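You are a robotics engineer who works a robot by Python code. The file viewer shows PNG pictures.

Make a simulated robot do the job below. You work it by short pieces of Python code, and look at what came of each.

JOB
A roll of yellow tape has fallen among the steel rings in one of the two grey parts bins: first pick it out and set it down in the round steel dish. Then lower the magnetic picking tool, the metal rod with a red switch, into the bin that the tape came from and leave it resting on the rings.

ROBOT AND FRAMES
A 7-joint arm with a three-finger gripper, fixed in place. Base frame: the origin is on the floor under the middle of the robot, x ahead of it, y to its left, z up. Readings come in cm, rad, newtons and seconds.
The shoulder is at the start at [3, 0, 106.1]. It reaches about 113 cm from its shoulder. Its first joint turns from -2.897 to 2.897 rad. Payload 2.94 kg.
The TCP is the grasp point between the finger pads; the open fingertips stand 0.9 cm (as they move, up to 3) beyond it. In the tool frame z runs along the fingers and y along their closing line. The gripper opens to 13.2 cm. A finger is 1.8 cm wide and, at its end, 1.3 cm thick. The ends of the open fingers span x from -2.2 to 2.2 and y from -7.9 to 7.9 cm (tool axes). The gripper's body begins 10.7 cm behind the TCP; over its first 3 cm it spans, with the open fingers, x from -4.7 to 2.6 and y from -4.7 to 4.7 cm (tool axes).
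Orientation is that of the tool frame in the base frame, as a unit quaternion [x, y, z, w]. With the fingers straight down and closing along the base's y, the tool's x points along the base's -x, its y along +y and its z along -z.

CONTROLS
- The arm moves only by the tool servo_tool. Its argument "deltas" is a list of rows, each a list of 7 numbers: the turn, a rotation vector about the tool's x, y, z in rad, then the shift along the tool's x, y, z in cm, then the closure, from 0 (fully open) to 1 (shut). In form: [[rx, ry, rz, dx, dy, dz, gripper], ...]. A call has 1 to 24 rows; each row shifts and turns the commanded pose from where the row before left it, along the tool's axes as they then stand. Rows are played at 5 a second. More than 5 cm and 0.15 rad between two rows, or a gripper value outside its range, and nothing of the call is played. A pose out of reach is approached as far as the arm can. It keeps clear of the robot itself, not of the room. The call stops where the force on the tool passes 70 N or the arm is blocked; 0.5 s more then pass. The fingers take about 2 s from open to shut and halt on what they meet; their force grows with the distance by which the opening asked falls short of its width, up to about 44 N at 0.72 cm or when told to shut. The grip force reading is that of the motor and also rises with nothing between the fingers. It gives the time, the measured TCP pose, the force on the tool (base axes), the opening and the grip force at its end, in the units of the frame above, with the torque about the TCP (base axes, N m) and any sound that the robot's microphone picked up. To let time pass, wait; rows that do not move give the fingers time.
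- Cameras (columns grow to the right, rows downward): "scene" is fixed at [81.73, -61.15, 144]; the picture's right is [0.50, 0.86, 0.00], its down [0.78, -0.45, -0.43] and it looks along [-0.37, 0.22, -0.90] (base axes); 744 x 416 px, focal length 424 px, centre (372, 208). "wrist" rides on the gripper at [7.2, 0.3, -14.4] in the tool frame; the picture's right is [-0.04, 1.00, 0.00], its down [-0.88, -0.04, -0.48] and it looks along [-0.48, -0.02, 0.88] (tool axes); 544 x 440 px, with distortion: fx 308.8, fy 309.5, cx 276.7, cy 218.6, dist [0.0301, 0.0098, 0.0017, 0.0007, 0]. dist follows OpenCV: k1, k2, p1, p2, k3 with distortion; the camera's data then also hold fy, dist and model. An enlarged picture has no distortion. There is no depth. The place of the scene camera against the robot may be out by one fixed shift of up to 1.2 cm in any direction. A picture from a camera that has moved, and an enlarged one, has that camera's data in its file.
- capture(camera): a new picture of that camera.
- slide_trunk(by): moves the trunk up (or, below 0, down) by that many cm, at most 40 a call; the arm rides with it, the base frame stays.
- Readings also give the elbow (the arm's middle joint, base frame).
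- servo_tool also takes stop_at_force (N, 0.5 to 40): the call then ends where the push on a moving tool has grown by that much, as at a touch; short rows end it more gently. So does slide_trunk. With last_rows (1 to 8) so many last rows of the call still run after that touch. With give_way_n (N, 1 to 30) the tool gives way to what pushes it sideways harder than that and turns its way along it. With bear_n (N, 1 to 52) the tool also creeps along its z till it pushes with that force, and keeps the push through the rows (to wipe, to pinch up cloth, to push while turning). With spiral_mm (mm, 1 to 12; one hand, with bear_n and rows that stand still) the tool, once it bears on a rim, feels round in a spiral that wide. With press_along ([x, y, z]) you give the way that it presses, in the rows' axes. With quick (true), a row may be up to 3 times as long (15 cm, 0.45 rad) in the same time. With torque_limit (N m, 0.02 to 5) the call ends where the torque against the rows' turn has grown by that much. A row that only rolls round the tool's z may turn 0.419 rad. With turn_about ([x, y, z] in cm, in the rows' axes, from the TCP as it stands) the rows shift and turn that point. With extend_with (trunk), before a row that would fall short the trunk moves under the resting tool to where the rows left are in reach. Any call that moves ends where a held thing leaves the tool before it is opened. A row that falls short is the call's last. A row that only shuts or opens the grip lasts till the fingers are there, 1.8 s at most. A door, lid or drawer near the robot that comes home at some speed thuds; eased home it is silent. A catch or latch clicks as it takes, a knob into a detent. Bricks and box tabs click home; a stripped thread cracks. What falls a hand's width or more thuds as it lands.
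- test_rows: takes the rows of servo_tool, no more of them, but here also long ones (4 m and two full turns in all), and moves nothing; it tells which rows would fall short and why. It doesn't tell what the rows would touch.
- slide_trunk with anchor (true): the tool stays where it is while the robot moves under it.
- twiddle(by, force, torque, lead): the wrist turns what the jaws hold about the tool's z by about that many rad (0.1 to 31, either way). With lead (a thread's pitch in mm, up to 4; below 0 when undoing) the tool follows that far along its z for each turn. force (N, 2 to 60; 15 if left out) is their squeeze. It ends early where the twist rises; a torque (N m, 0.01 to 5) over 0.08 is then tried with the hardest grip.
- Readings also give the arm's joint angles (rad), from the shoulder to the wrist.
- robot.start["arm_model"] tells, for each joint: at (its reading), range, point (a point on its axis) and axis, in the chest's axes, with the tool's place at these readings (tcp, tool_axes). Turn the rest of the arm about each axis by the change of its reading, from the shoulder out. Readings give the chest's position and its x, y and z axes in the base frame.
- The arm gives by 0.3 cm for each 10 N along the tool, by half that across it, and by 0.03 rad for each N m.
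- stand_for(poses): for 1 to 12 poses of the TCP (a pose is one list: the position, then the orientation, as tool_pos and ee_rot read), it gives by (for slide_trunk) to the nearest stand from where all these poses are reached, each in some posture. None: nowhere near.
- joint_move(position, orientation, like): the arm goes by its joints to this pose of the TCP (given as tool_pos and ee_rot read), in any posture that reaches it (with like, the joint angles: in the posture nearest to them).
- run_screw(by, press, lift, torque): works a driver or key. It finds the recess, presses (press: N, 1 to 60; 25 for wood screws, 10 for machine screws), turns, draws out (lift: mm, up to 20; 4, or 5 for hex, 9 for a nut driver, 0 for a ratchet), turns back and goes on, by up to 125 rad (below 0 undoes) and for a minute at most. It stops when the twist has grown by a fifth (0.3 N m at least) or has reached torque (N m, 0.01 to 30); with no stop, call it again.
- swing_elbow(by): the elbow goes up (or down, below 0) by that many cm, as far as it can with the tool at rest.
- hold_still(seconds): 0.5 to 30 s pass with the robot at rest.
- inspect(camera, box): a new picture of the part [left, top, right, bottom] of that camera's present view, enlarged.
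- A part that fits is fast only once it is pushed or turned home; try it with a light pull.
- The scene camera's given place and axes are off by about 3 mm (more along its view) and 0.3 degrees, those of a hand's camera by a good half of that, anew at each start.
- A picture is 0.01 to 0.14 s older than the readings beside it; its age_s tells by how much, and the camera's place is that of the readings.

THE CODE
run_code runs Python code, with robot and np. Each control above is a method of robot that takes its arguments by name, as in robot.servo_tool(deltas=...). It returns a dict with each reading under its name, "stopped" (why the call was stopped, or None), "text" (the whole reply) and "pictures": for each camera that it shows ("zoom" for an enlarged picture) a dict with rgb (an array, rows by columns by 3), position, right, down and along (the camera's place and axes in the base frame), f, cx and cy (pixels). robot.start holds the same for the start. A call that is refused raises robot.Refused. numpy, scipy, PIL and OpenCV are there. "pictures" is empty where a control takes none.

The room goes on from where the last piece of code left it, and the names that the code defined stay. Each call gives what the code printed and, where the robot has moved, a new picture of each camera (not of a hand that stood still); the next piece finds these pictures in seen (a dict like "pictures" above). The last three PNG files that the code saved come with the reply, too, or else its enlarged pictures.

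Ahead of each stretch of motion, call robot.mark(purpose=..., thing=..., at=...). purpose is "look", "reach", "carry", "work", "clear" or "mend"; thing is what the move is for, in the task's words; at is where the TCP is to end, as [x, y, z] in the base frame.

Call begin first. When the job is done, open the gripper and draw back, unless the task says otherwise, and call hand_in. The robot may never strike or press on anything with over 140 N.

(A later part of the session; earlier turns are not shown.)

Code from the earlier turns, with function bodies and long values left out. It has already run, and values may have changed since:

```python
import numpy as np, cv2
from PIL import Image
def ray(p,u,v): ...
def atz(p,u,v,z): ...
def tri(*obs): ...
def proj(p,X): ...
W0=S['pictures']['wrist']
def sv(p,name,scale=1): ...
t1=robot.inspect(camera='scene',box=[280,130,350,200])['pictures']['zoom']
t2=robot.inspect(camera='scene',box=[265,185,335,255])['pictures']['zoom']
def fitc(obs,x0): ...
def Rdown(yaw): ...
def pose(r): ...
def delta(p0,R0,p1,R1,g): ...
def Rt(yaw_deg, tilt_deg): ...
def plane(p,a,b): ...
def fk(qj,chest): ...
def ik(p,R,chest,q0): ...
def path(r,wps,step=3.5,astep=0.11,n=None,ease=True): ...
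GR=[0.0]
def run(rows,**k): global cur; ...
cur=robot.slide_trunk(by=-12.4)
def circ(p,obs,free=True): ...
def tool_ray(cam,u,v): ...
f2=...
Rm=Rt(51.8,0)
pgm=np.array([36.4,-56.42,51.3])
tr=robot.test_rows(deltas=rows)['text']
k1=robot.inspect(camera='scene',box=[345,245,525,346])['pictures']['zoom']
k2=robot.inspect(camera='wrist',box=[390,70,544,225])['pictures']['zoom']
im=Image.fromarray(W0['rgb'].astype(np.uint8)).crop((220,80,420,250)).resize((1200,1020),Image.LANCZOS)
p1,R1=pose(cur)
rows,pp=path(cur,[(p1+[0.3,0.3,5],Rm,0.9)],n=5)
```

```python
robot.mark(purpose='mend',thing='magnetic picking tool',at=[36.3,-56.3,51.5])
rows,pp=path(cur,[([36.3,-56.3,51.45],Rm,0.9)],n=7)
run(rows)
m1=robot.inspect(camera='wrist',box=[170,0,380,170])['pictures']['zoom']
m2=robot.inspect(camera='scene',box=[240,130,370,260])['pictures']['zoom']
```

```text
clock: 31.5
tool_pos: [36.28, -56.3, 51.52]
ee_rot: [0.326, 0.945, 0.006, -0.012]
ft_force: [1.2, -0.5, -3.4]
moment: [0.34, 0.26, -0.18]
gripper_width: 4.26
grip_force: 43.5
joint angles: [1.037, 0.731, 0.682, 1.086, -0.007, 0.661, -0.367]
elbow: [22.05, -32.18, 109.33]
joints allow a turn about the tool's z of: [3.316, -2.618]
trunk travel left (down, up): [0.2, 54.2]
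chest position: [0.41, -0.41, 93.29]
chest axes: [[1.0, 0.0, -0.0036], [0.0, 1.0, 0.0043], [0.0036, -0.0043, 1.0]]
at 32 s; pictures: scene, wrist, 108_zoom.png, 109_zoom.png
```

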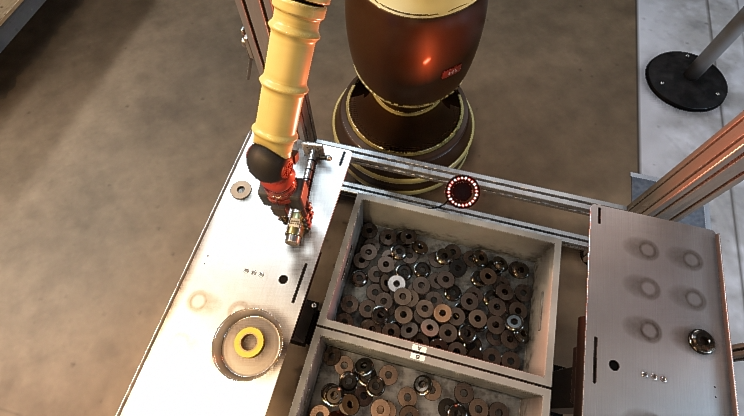

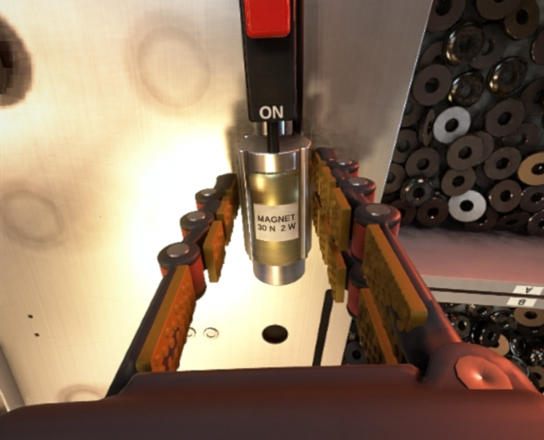

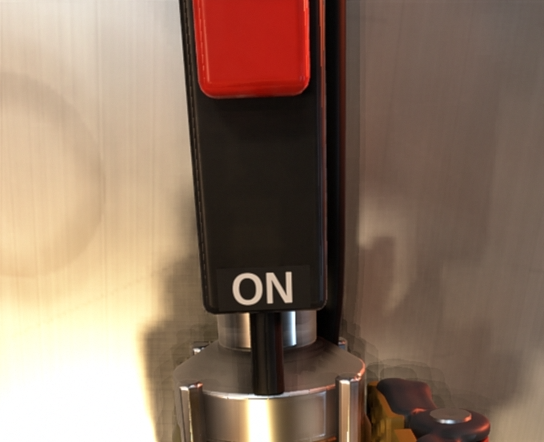

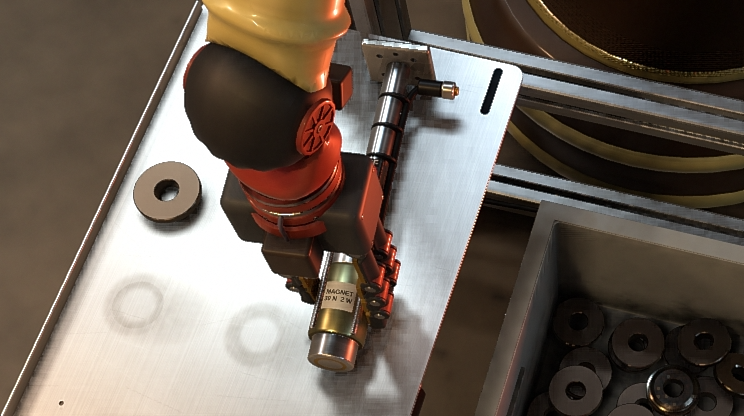

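```python
ax=np.array([-np.cos(np.radians(38.2)),np.sin(np.radians(38.2)),0]);ay=np.array([np.sin(np.radians(38.2)),np.cos(np.radians(38.2)),0]);O=np.array([36.4,-56.42,0])
def loc(X): X=np.array(X)-O;return np.array([X@ax,X@ay,X[2]])
for n,a,b,c in [('ON',(262,289),(255.5,165),(t2,368,96)),('box end L',(205,310),(229,176),(t2,345,102)),('box end R',(325,310),(286,175),(t2,391,107)),('red end L',(200,92),(225,71),(t1,275,343)),('red end R',(309,92),(274,70),(t1,309,347))]:
    X,e=tri((m1,*a),(f2,*b));Y,e2=tri((m1,*a),c);print(n,loc(X),e,loc(Y),e2)
for z in (51.6,52.0):
    print(z,'box',[loc(atz(m1,u,v,z)) for u,v in [(180,5),(325,5),(205,310),(326,310)]])
print('red',[loc(atz(m1,u,v,52.5)) for u,v in [(193,5),(310,5),(200,90),(310,90)]])
print('rod',[loc(atz(m1,u,v,49.9)) for u,v in [(218,330),(318,330),(342,300),(346,20)]])
print('box far end',loc(atz(t1,290,294,51.6)),loc(atz(t1,333,298,51.6)),'red far',loc(atz(t1,298,309,52.2)))
m3=robot.inspect(camera='scene',box=[285,145,345,185])['pictures']['zoom']
```

```text
ON [ 4.5  -0.15 48.64] [0.01, 0.01] [ 4.91  0.08 51.05] [0.21, 0.21]
box end L [ 4.22 -1.26 49.3 ] [0.06, 0.06] [ 4.57 -0.91 50.93] [0.27, 0.27]
box end R [ 4.2   1.06 49.77] [0.02, 0.02] [ 4.5   1.16 51.1 ] [0.18, 0.18]
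red end L [ 7.48 -0.49 57.44] [0.02, 0.02] [ 7.94 -0.62 52.17] [0.27, 0.27]
red end R [ 7.61  0.72 53.86] [0.05, 0.05] [ 7.87  0.92 52.29] [0.21, 0.21]
51.6 box [array([ 9.  , -1.12, 51.6 ]), array([ 8.91,  1.04, 51.6 ]), array([ 4.6 , -1.11, 51.6 ]), array([ 4.51,  0.99, 51.6 ])]
52.0 box [array([ 8.94, -1.08, 52.  ]), array([ 8.85,  1.02, 52.  ]), array([ 4.67, -1.07, 52.  ]), array([ 4.58,  0.97, 52.  ])]
red [array([ 8.86, -0.86, 52.5 ]), array([ 8.79,  0.78, 52.5 ]), array([ 7.83, -0.85, 52.5 ]), array([ 7.77,  0.75, 52.5 ])]
rod [array([ 3.94, -1.04, 49.9 ]), array([ 3.85,  0.92, 49.9 ]), array([ 4.4,  1.4, 49.9]), array([ 8.92,  1.49, 49.9 ])]
box far end [10.71 -0.4  51.6 ] [10.77  1.43 51.6 ] red far [ 9.73  0.24 52.2 ]
at 32 s; pictures: 111_zoom.png
```

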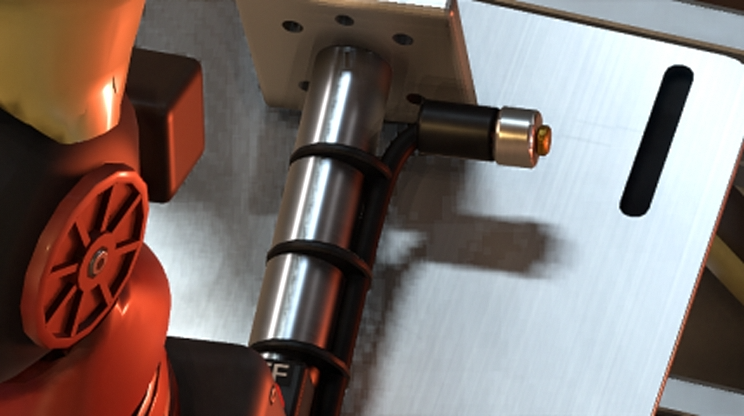

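```python
pg2=O+7.0*ax+0.05*ay+[0,0,51.45]
robot.mark(purpose='mend',thing='magnetic picking tool',at=pg2.tolist())
run([[0,0,0,0,0,0,0.55]])
rows,pp=path(cur,[(pg2,Rm,0.55)],n=6)
tr=robot.test_rows(deltas=rows)['text'];print(tr,pg2)
run(rows)
m4=robot.inspect(camera='wrist',box=[170,30,380,260])['pictures']['zoom']
m5=robot.inspect(camera='scene',box=[200,60,400,260])['pictures']['zoom']
```

```text
clock: 32.5
tool_pos: [36.29, -56.33, 51.48]
ee_rot: [0.327, 0.945, 0.0, 0.0]
ft_force: [0.2, 0.1, -0.7]
mean force: [0.65, 0.02, -1.61]
moment: [0.01, 0.01, -0.02]
gripper_width: 6.0
grip_force: 0.2
joint angles: [1.038, 0.716, 0.696, 1.1, 0.0, 0.623, -0.374]
elbow: [21.74, -32.06, 109.66]
joints allow a turn about the tool's z of: [3.316, -2.618]
trunk travel left (down, up): [0.2, 54.2]
chest position: [0.26, -0.43, 93.32]
chest axes: [[1.0, 0.0, -0.0033], [0.0, 1.0, 0.0039], [0.0033, -0.0039, 1.0]]
every row is in reach [ 30.93 -52.05  51.45]
clock: 34.1
tool_pos: [30.86, -52.06, 51.54]
ee_rot: [0.327, 0.945, -0.001, 0.0]
ft_force: [-0.8, 0.2, 0.1]
moment: [0.01, -0.01, 0.01]
gripper_width: 5.97
grip_force: 0.1
joint angles: [1.08, 0.576, 0.791, 1.264, 0.002, 0.504, -0.417]
elbow: [19.37, -30.95, 112.48]
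joints allow a turn about the tool's z of: [3.316, -2.443]
trunk travel left (down, up): [0.2, 54.2]
chest position: [0.21, -0.4, 93.32]
chest axes: [[1.0, 0.0, -0.0028], [0.0, 1.0, 0.0035], [0.0028, -0.0035, 1.0]]
at 34 s; pictures: scene, wrist, 115_zoom.png, 116_zoom.png
```

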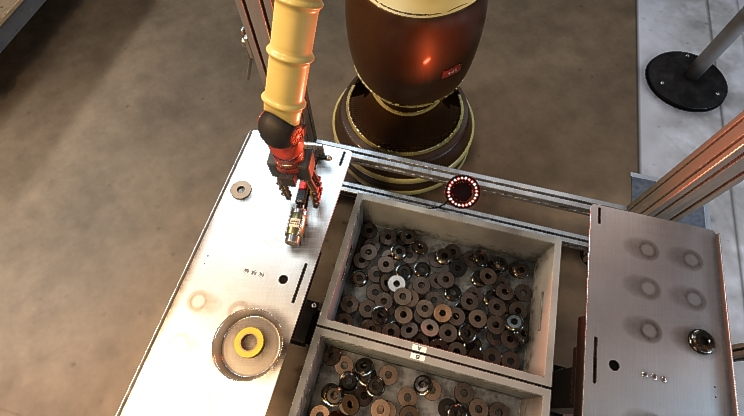

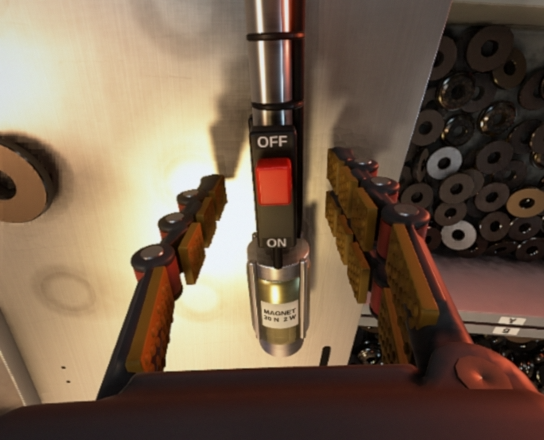

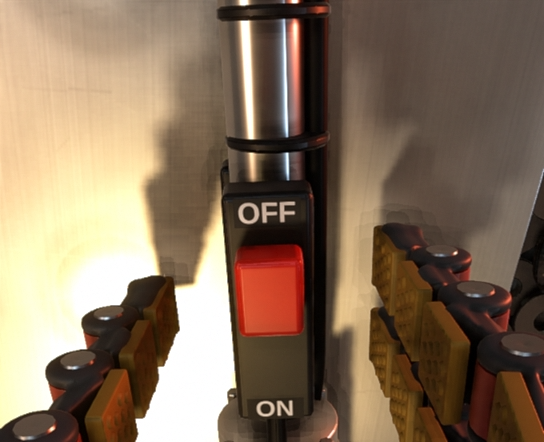

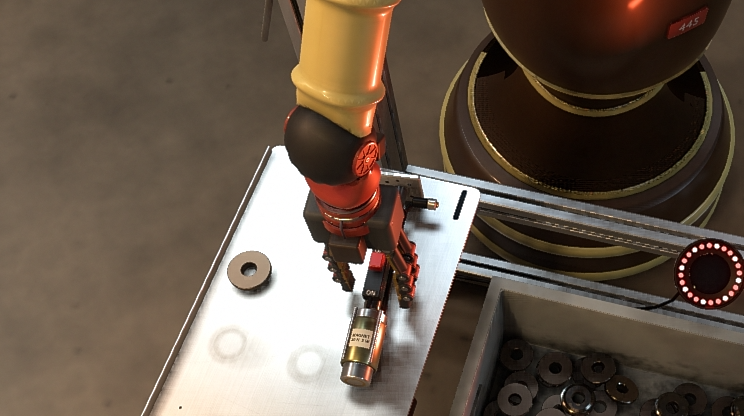

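```python
print('ON',loc(tri((m1,262,289),(m4,275,408))[0]),'red end',loc(tri((m1,254,95),(m4,272,335))[0]))
run([[0,0,0,0,0,0,0.93],[0,0,0,0,0,0,0.93]])
m6=robot.inspect(camera='wrist',box=[200,100,360,280])['pictures']['zoom']
```

```text
ON [ 4.91 -0.06 51.6 ] red end [ 7.73 -0.01 52.69]
clock: 35.8
tool_pos: [31.0, -51.95, 51.41]
ee_rot: [0.325, 0.946, 0.0, -0.002]
ft_force: [2.5, 1.4, 0.6]
mean force: [0.43, 0.55, 0.09]
moment: [0.05, 0.1, 0.0]
gripper_width: 2.94
grip_force: 44.0
joint angles: [1.079, 0.579, 0.789, 1.262, -0.002, 0.511, -0.414]
elbow: [19.43, -30.76, 112.5]
joints allow a turn about the tool's z of: [3.316, -2.443]
trunk travel left (down, up): [0.2, 54.2]
chest position: [0.23, -0.39, 93.31]
chest axes: [[1.0, 0.0001, -0.003], [0.0, 1.0, 0.0034], [0.003, -0.0034, 1.0]]
at 36 s; pictures: scene, wrist, 119_zoom.png
```

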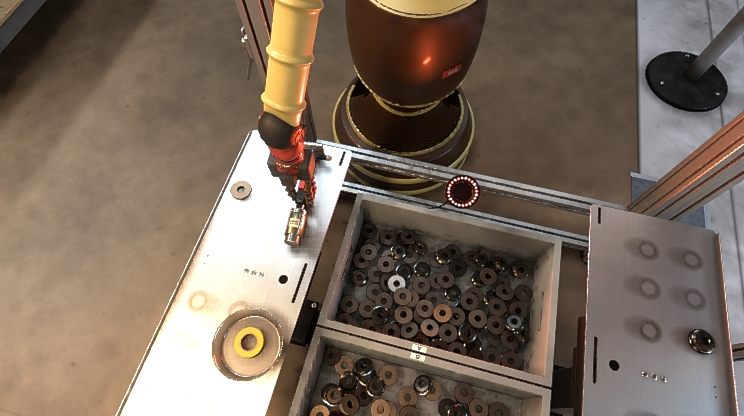

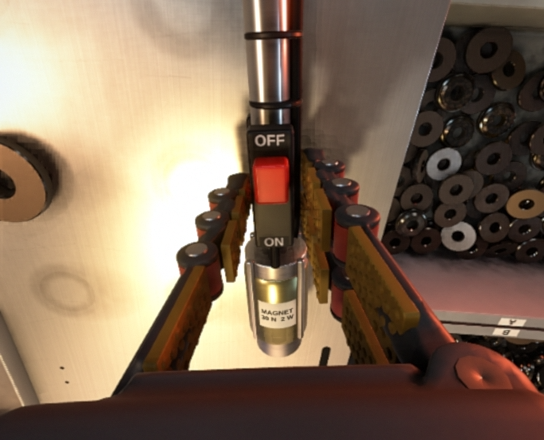

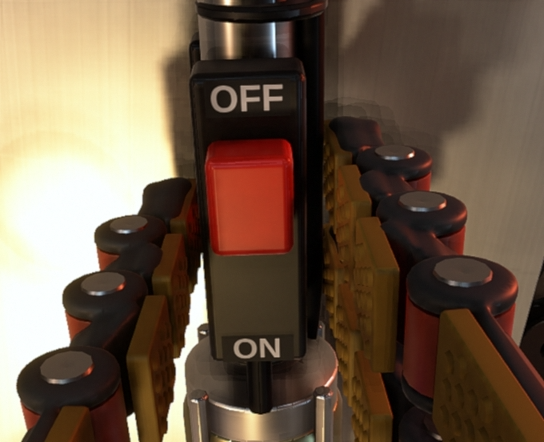

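```python
robot.mark(purpose='carry',thing='magnetic picking tool',at=[62.4,-24.9,21.3])
p1,R1=pose(cur)
rows,pp=path(cur,[(p1+[0.3,0.2,5],Rm,0.93)],n=5)
run(rows)
m7=robot.inspect(camera='scene',box=[240,120,370,250])['pictures']['zoom']
```

```text
clock: 37.1
tool_pos: [31.27, -52.02, 56.41]
ee_rot: [0.326, 0.945, 0.0, -0.002]
ft_force: [-0.5, 0.6, -8.6]
moment: [0.04, 0.02, -0.02]
gripper_width: 2.94
grip_force: 44.0
joint angles: [1.073, 0.485, 0.77, 1.318, -0.002, 0.567, -0.407]
elbow: [18.87, -29.01, 116.36]
joints allow a turn about the tool's z of: [3.316, -2.443]
trunk travel left (down, up): [0.2, 54.2]
chest position: [0.25, -0.45, 93.31]
chest axes: [[1.0, 0.0, -0.0032], [0.0, 1.0, 0.004], [0.0032, -0.004, 1.0]]
at 37 s; pictures: scene, wrist, 122_zoom.png
```

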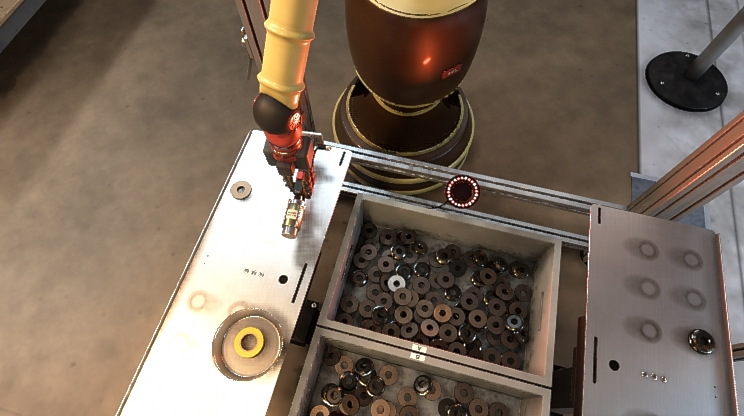

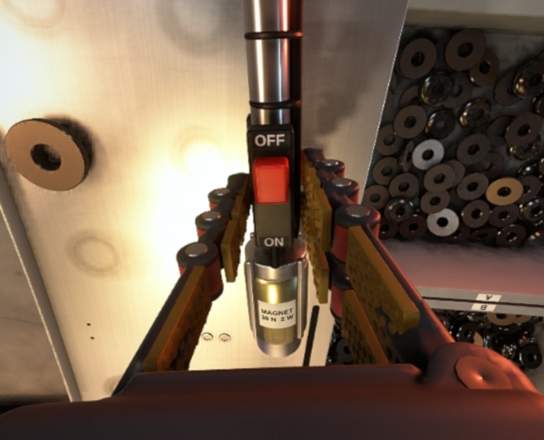

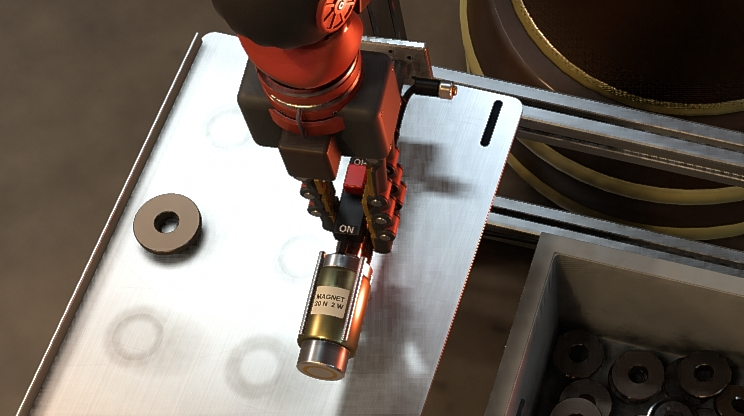

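```python
Rp=Rt(-23,0)
pp_=np.array([62.6,-24.0,25.0])
rows,pp=path(cur,[([45,-40.5,56.8],Rt(24,0),.93),([57.5,-28.8,45],Rt(-9,0),.93),([62.2,-24.4,32],Rt(-22,0),.93),(pp_,Rp,.93)],n=24)
tr=robot.test_rows(deltas=rows+[[0,0,0,0,0,4.9,.93]][:0])['text'];print(tr,pp[::3])
print(robot.stand_for(poses=[[62.6,-24,19.8,*Rp.as_quat()]])['text'])
if 'every row' in tr:
    run(rows)
    n1=robot.inspect(camera='scene',box=[370,220,540,335])['pictures']['zoom']
```

```text
every row is in reach [[ 31.27 -52.02  56.41]
 [ 36.12 -48.06  56.68]
 [ 42.25 -42.91  56.8 ]
 [ 47.8  -37.96  56.05]
 [ 53.04 -33.04  51.47]
 [ 57.28 -29.01  45.37]
 [ 60.54 -25.96  38.67]
 [ 62.3  -24.3   30.94]
 [ 62.6  -24.    25.  ]]
by: 0.0
clock: 42.4
tool_pos: [62.8, -24.03, 25.16]
ee_rot: [0.833, 0.553, 0.002, 0.002]
ft_force: [0.1, -0.6, -8.9]
moment: [0.02, -0.04, -0.01]
gripper_width: 2.91
grip_force: 44.0
joint angles: [0.384, 1.321, 0.604, 0.735, 0.007, 0.469, 1.581]
elbow: [41.21, -15.31, 87.3]
joints allow a turn about the tool's z of: [1.396, -4.538]
trunk travel left (down, up): [0.2, 54.2]
chest position: [0.69, -0.17, 93.19]
chest axes: [[1.0, 0.0, -0.0069], [0.0, 1.0, 0.0016], [0.0069, -0.0016, 1.0]]
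at 42 s; pictures: scene, wrist, 127_zoom.png
```

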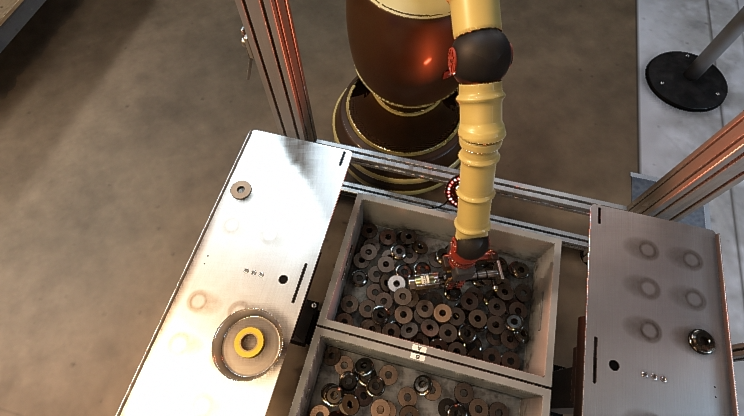

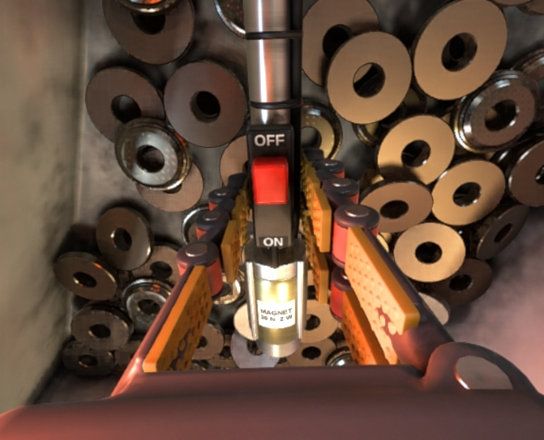

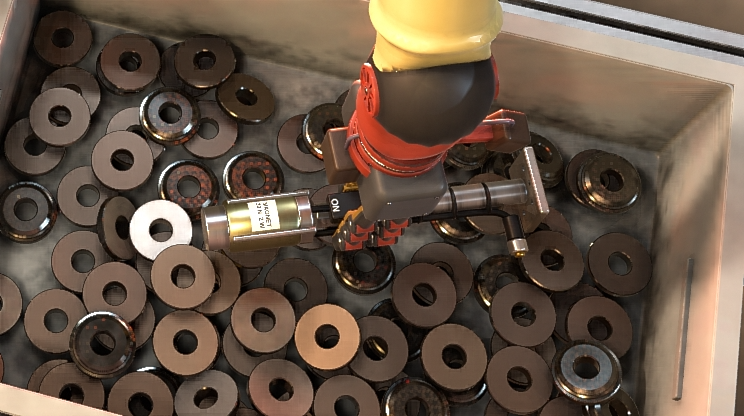

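```python
p1,R1=pose(cur)
print('plate top ends',atz(n1,527,148,27.3),atz(n1,546,212,27.3))
img=k1['rgb'].astype(np.uint8).copy();img=cv2.resize(img,None,fx=2,fy=2)
for a,b in [((12.6,-2.8),(12.6,2.8)),((-5.1,0),(-10.7,0)),((-2.2,2.0),(2.2,2.0)),((-.9,-2.0),(.9,-2.0))]:
    P=[p1+R1.apply([*x,0]) for x in (a,b)]
    P=[np.array([X[0]-0.1,X[1]+0.45,17.9]) for X in P]
    uv=(proj(k1,P)*2).astype(int);cv2.line(img,tuple(map(int,uv[0])),tuple(map(int,uv[1])),(0,255,0),3)
Image.fromarray(img).save('land.png')
```

```text
plate top ends [ 66.22 -10.19  27.3 ] [ 71.14 -12.12  27.3 ]
at 42 s; pictures: land.png
```

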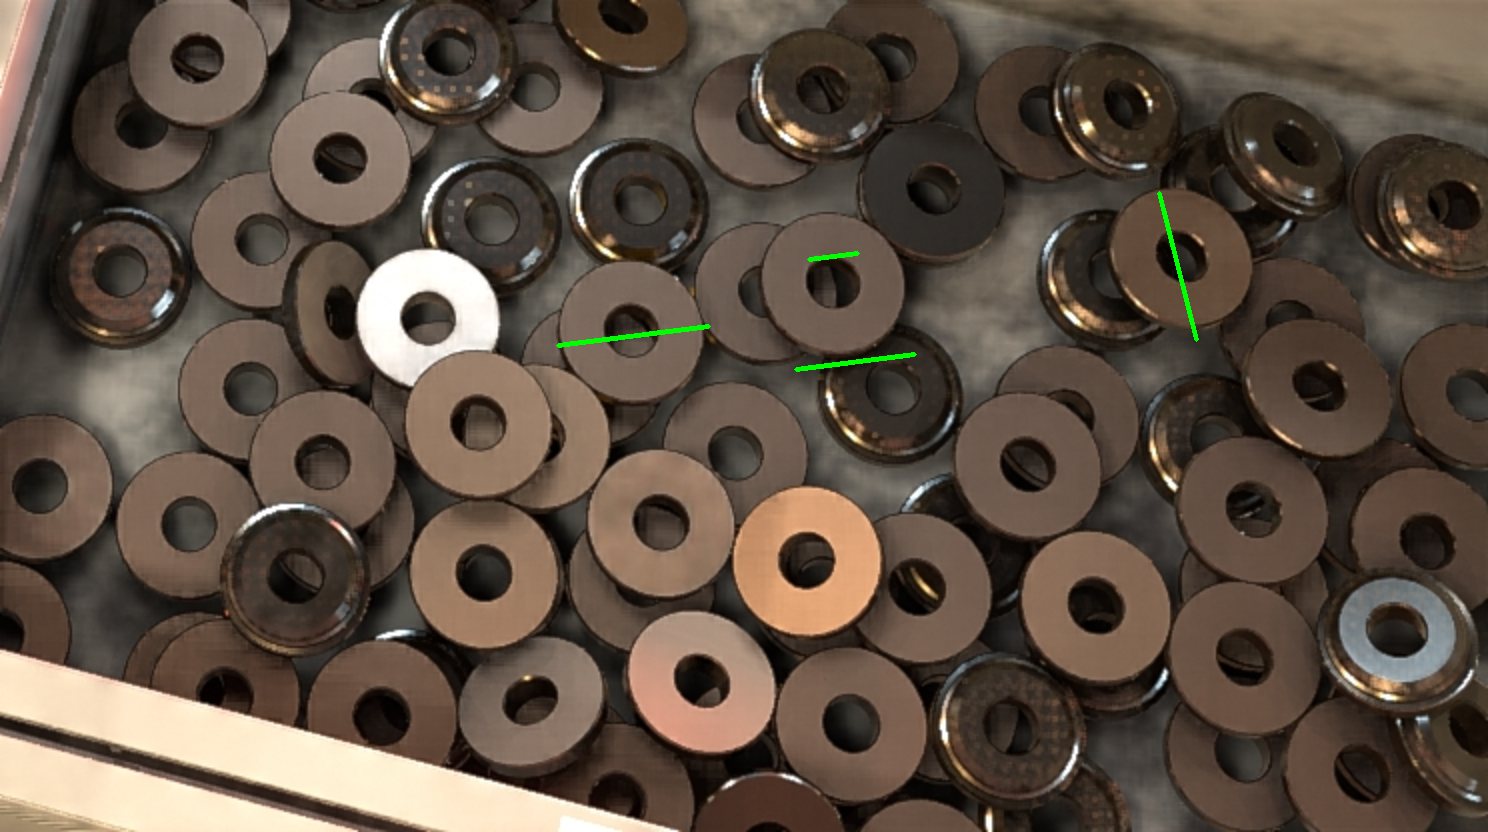

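```python
robot.mark(purpose='carry',thing='magnetic picking tool',at=[62.7,-24.0,21.1])
rows,pp=path(cur,[([62.7,-24.0,19.8],Rp,.93)],n=16,ease=False)
print(robot.test_rows(deltas=rows)['text'])
run(rows,stop_at_force=9)
n2=robot.inspect(camera='scene',box=[385,235,520,320])['pictures']['zoom']
```

```text
every row is in reach
clock: 44.9
tool_pos: [62.76, -23.85, 22.53]
ee_rot: [0.836, 0.549, 0.0, 0.001]
ft_force: [-0.9, 0.7, -2.4]
moment: [-0.04, -0.03, 0.01]
gripper_width: 2.91
grip_force: 44.5
joint angles: [0.382, 1.408, 0.565, 0.675, 0.003, 0.483, 1.593]
elbow: [40.85, -15.06, 84.47]
joints allow a turn about the tool's z of: [1.396, -4.538]
trunk travel left (down, up): [0.2, 54.2]
chest position: [0.62, -0.09, 93.28]
chest axes: [[1.0, 0.0001, -0.0062], [0.0, 1.0, 0.0014], [0.0062, -0.0014, 1.0]]
stopped in row 10: the force on the tool changed by as much as was asked; the commanded pose now lies on the row's line, as far along as the tool got
at 45 s; pictures: scene, wrist, 131_zoom.png
```

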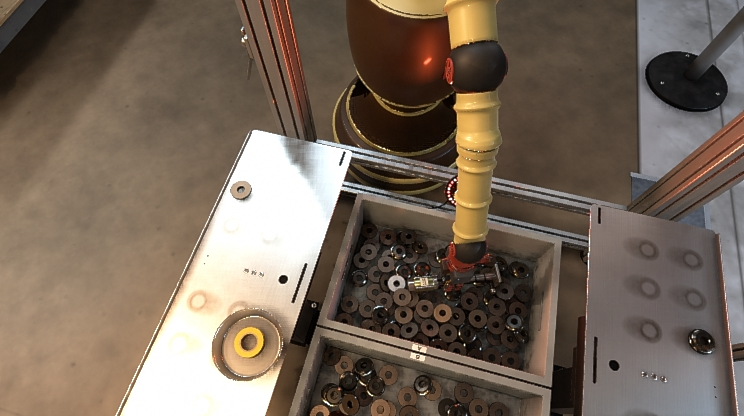

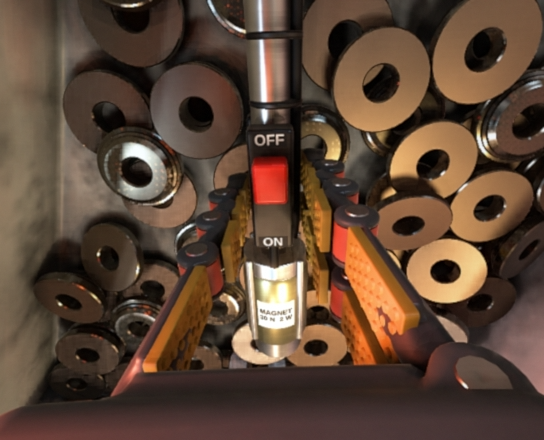

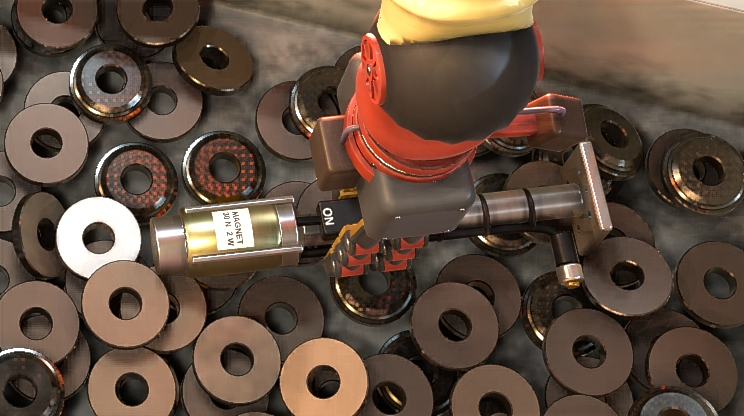

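```python
W5=seen['wrist'];r5=cur
o1=robot.inspect(camera='wrist',box=[180,110,370,264])['pictures']['zoom']
o2=robot.inspect(camera='wrist',box=[195,240,355,370])['pictures']['zoom']
o3=robot.inspect(camera='scene',box=[400,250,510,312])['pictures']['zoom']
print('ring r',tri((W5,381,80),(k1,1027/2,464/2)),'black',tri((W5,196,112),(k1,933/2,188/2)),'ring3',tri((W5,411,220),(k1,735/2,452/2)))
print('ON',tri((W5,273,242),(n2,327,215)),'label',tri((W5,276,314),(n2,235,229)))
```

```text
ring r (array([ 70.7 , -21.21,  17.91]), [0.08, 0.08]) black (array([ 60.5 , -18.15,  18.19]), [0.1, 0.1]) ring3 (array([ 67.43, -29.95,  20.32]), [2.14, 2.14])
ON (array([ 61.92, -25.44,  22.9 ]), [0.08, 0.08]) label (array([ 59.71, -30.56,  22.57]), [0.17, 0.17])
at 45 s; pictures: 133_zoom.png, 134_zoom.png, 135_zoom.png
```

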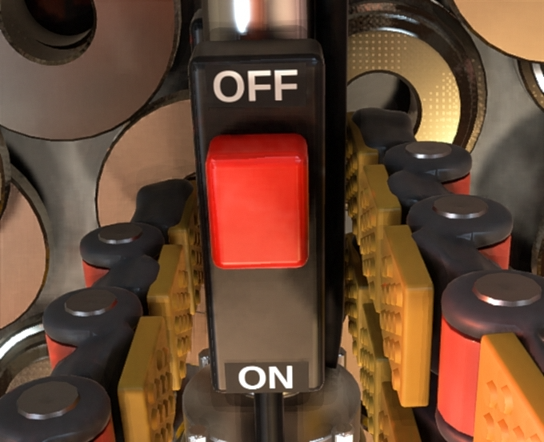

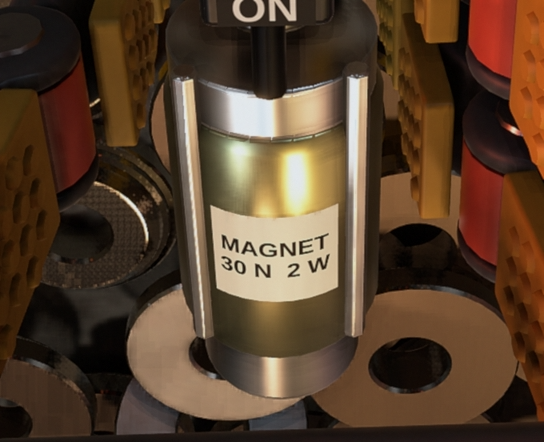

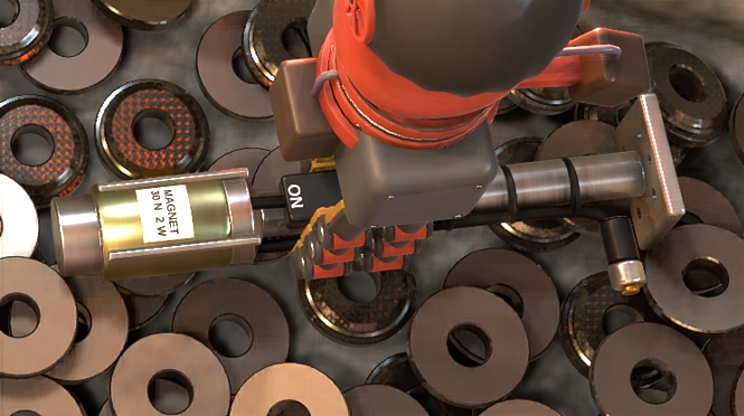

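```python
p1,R1=pose(cur)
robot.mark(purpose='clear',thing='magnetic picking tool',at=[57.5,-24.5,52])
run([[0,0,0,0,0,0.15,0.5]])
if np.linalg.norm(cur['ft_force'])<4:
    rows,pp=path(cur,[(p1+[0,0,9],Rp,.45),([57.5,-24.5,52],Rp,0.0)],n=11)
    tr=robot.test_rows(deltas=rows)['text'];print(tr)
    if 'every row' in tr: run(rows)
s1=robot.inspect(camera='scene',box=[385,235,520,320])['pictures']['zoom']
s2=robot.inspect(camera='wrist',box=[130,0,410,226])['pictures']['zoom']
s3=robot.inspect(camera='scene',box=[150,150,350,400])['pictures']['zoom']
```

```text
clock: 46.6
tool_pos: [62.79, -24.0, 22.34]
ee_rot: [0.836, 0.549, 0.001, 0.0]
ft_force: [0.3, 0.3, -0.1]
moment: [-0.04, -0.03, -0.02]
gripper_width: 6.62
grip_force: 0.1
joint angles: [0.382, 1.421, 0.56, 0.668, 0.005, 0.487, 1.592]
elbow: [41.06, -15.35, 84.09]
joints allow a turn about the tool's z of: [1.396, -4.538]
trunk travel left (down, up): [0.2, 54.2]
chest position: [0.59, -0.08, 93.29]
chest axes: [[1.0, 0.0, -0.0059], [0.0, 1.0, 0.0013], [0.0059, -0.0013, 1.0]]
every row is in reach
clock: 49.3
tool_pos: [57.4, -24.4, 51.88]
ee_rot: [0.834, 0.551, 0.002, 0.0]
ft_force: [0.2, -0.4, -0.5]
moment: [-0.03, -0.01, -0.01]
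gripper_width: 13.18
grip_force: 0.2
joint angles: [0.426, 0.592, 0.75, 1.285, 0.009, 0.508, 1.541]
elbow: [35.28, -14.66, 113.0]
joints allow a turn about the tool's z of: [1.396, -4.538]
trunk travel left (down, up): [0.2, 54.2]
chest position: [0.53, -0.19, 93.3]
chest axes: [[1.0, 0.0, -0.0051], [0.0, 1.0, 0.0013], [0.0051, -0.0013, 1.0]]
at 49 s; pictures: scene, wrist, 139_zoom.png, 140_zoom.png, 141_zoom.png
```

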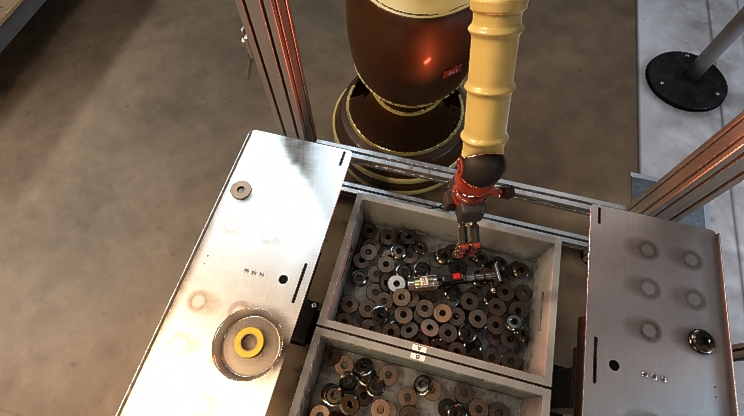

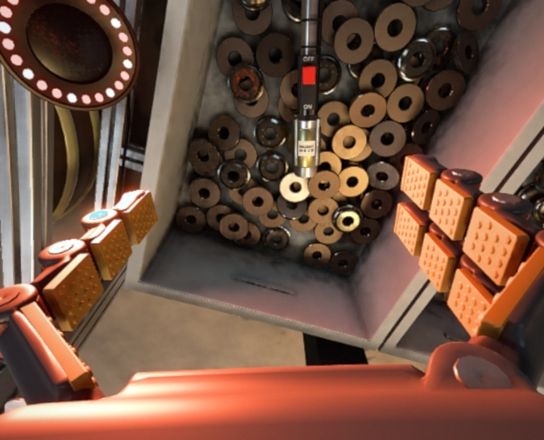

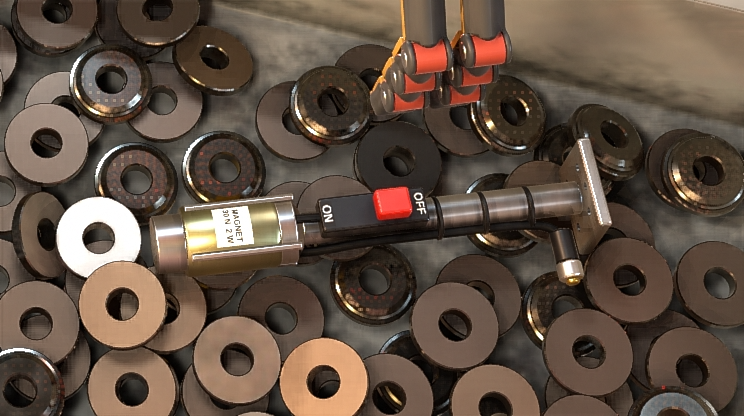

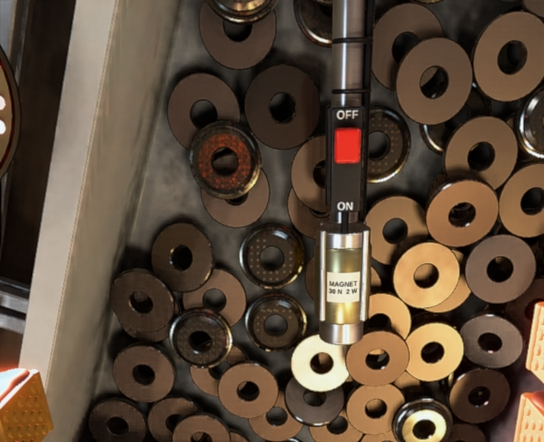

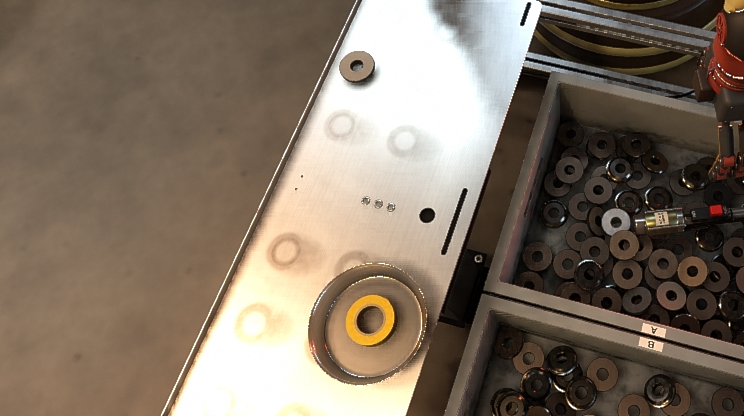

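Request:
hand_in()

```text
Handed in.
```

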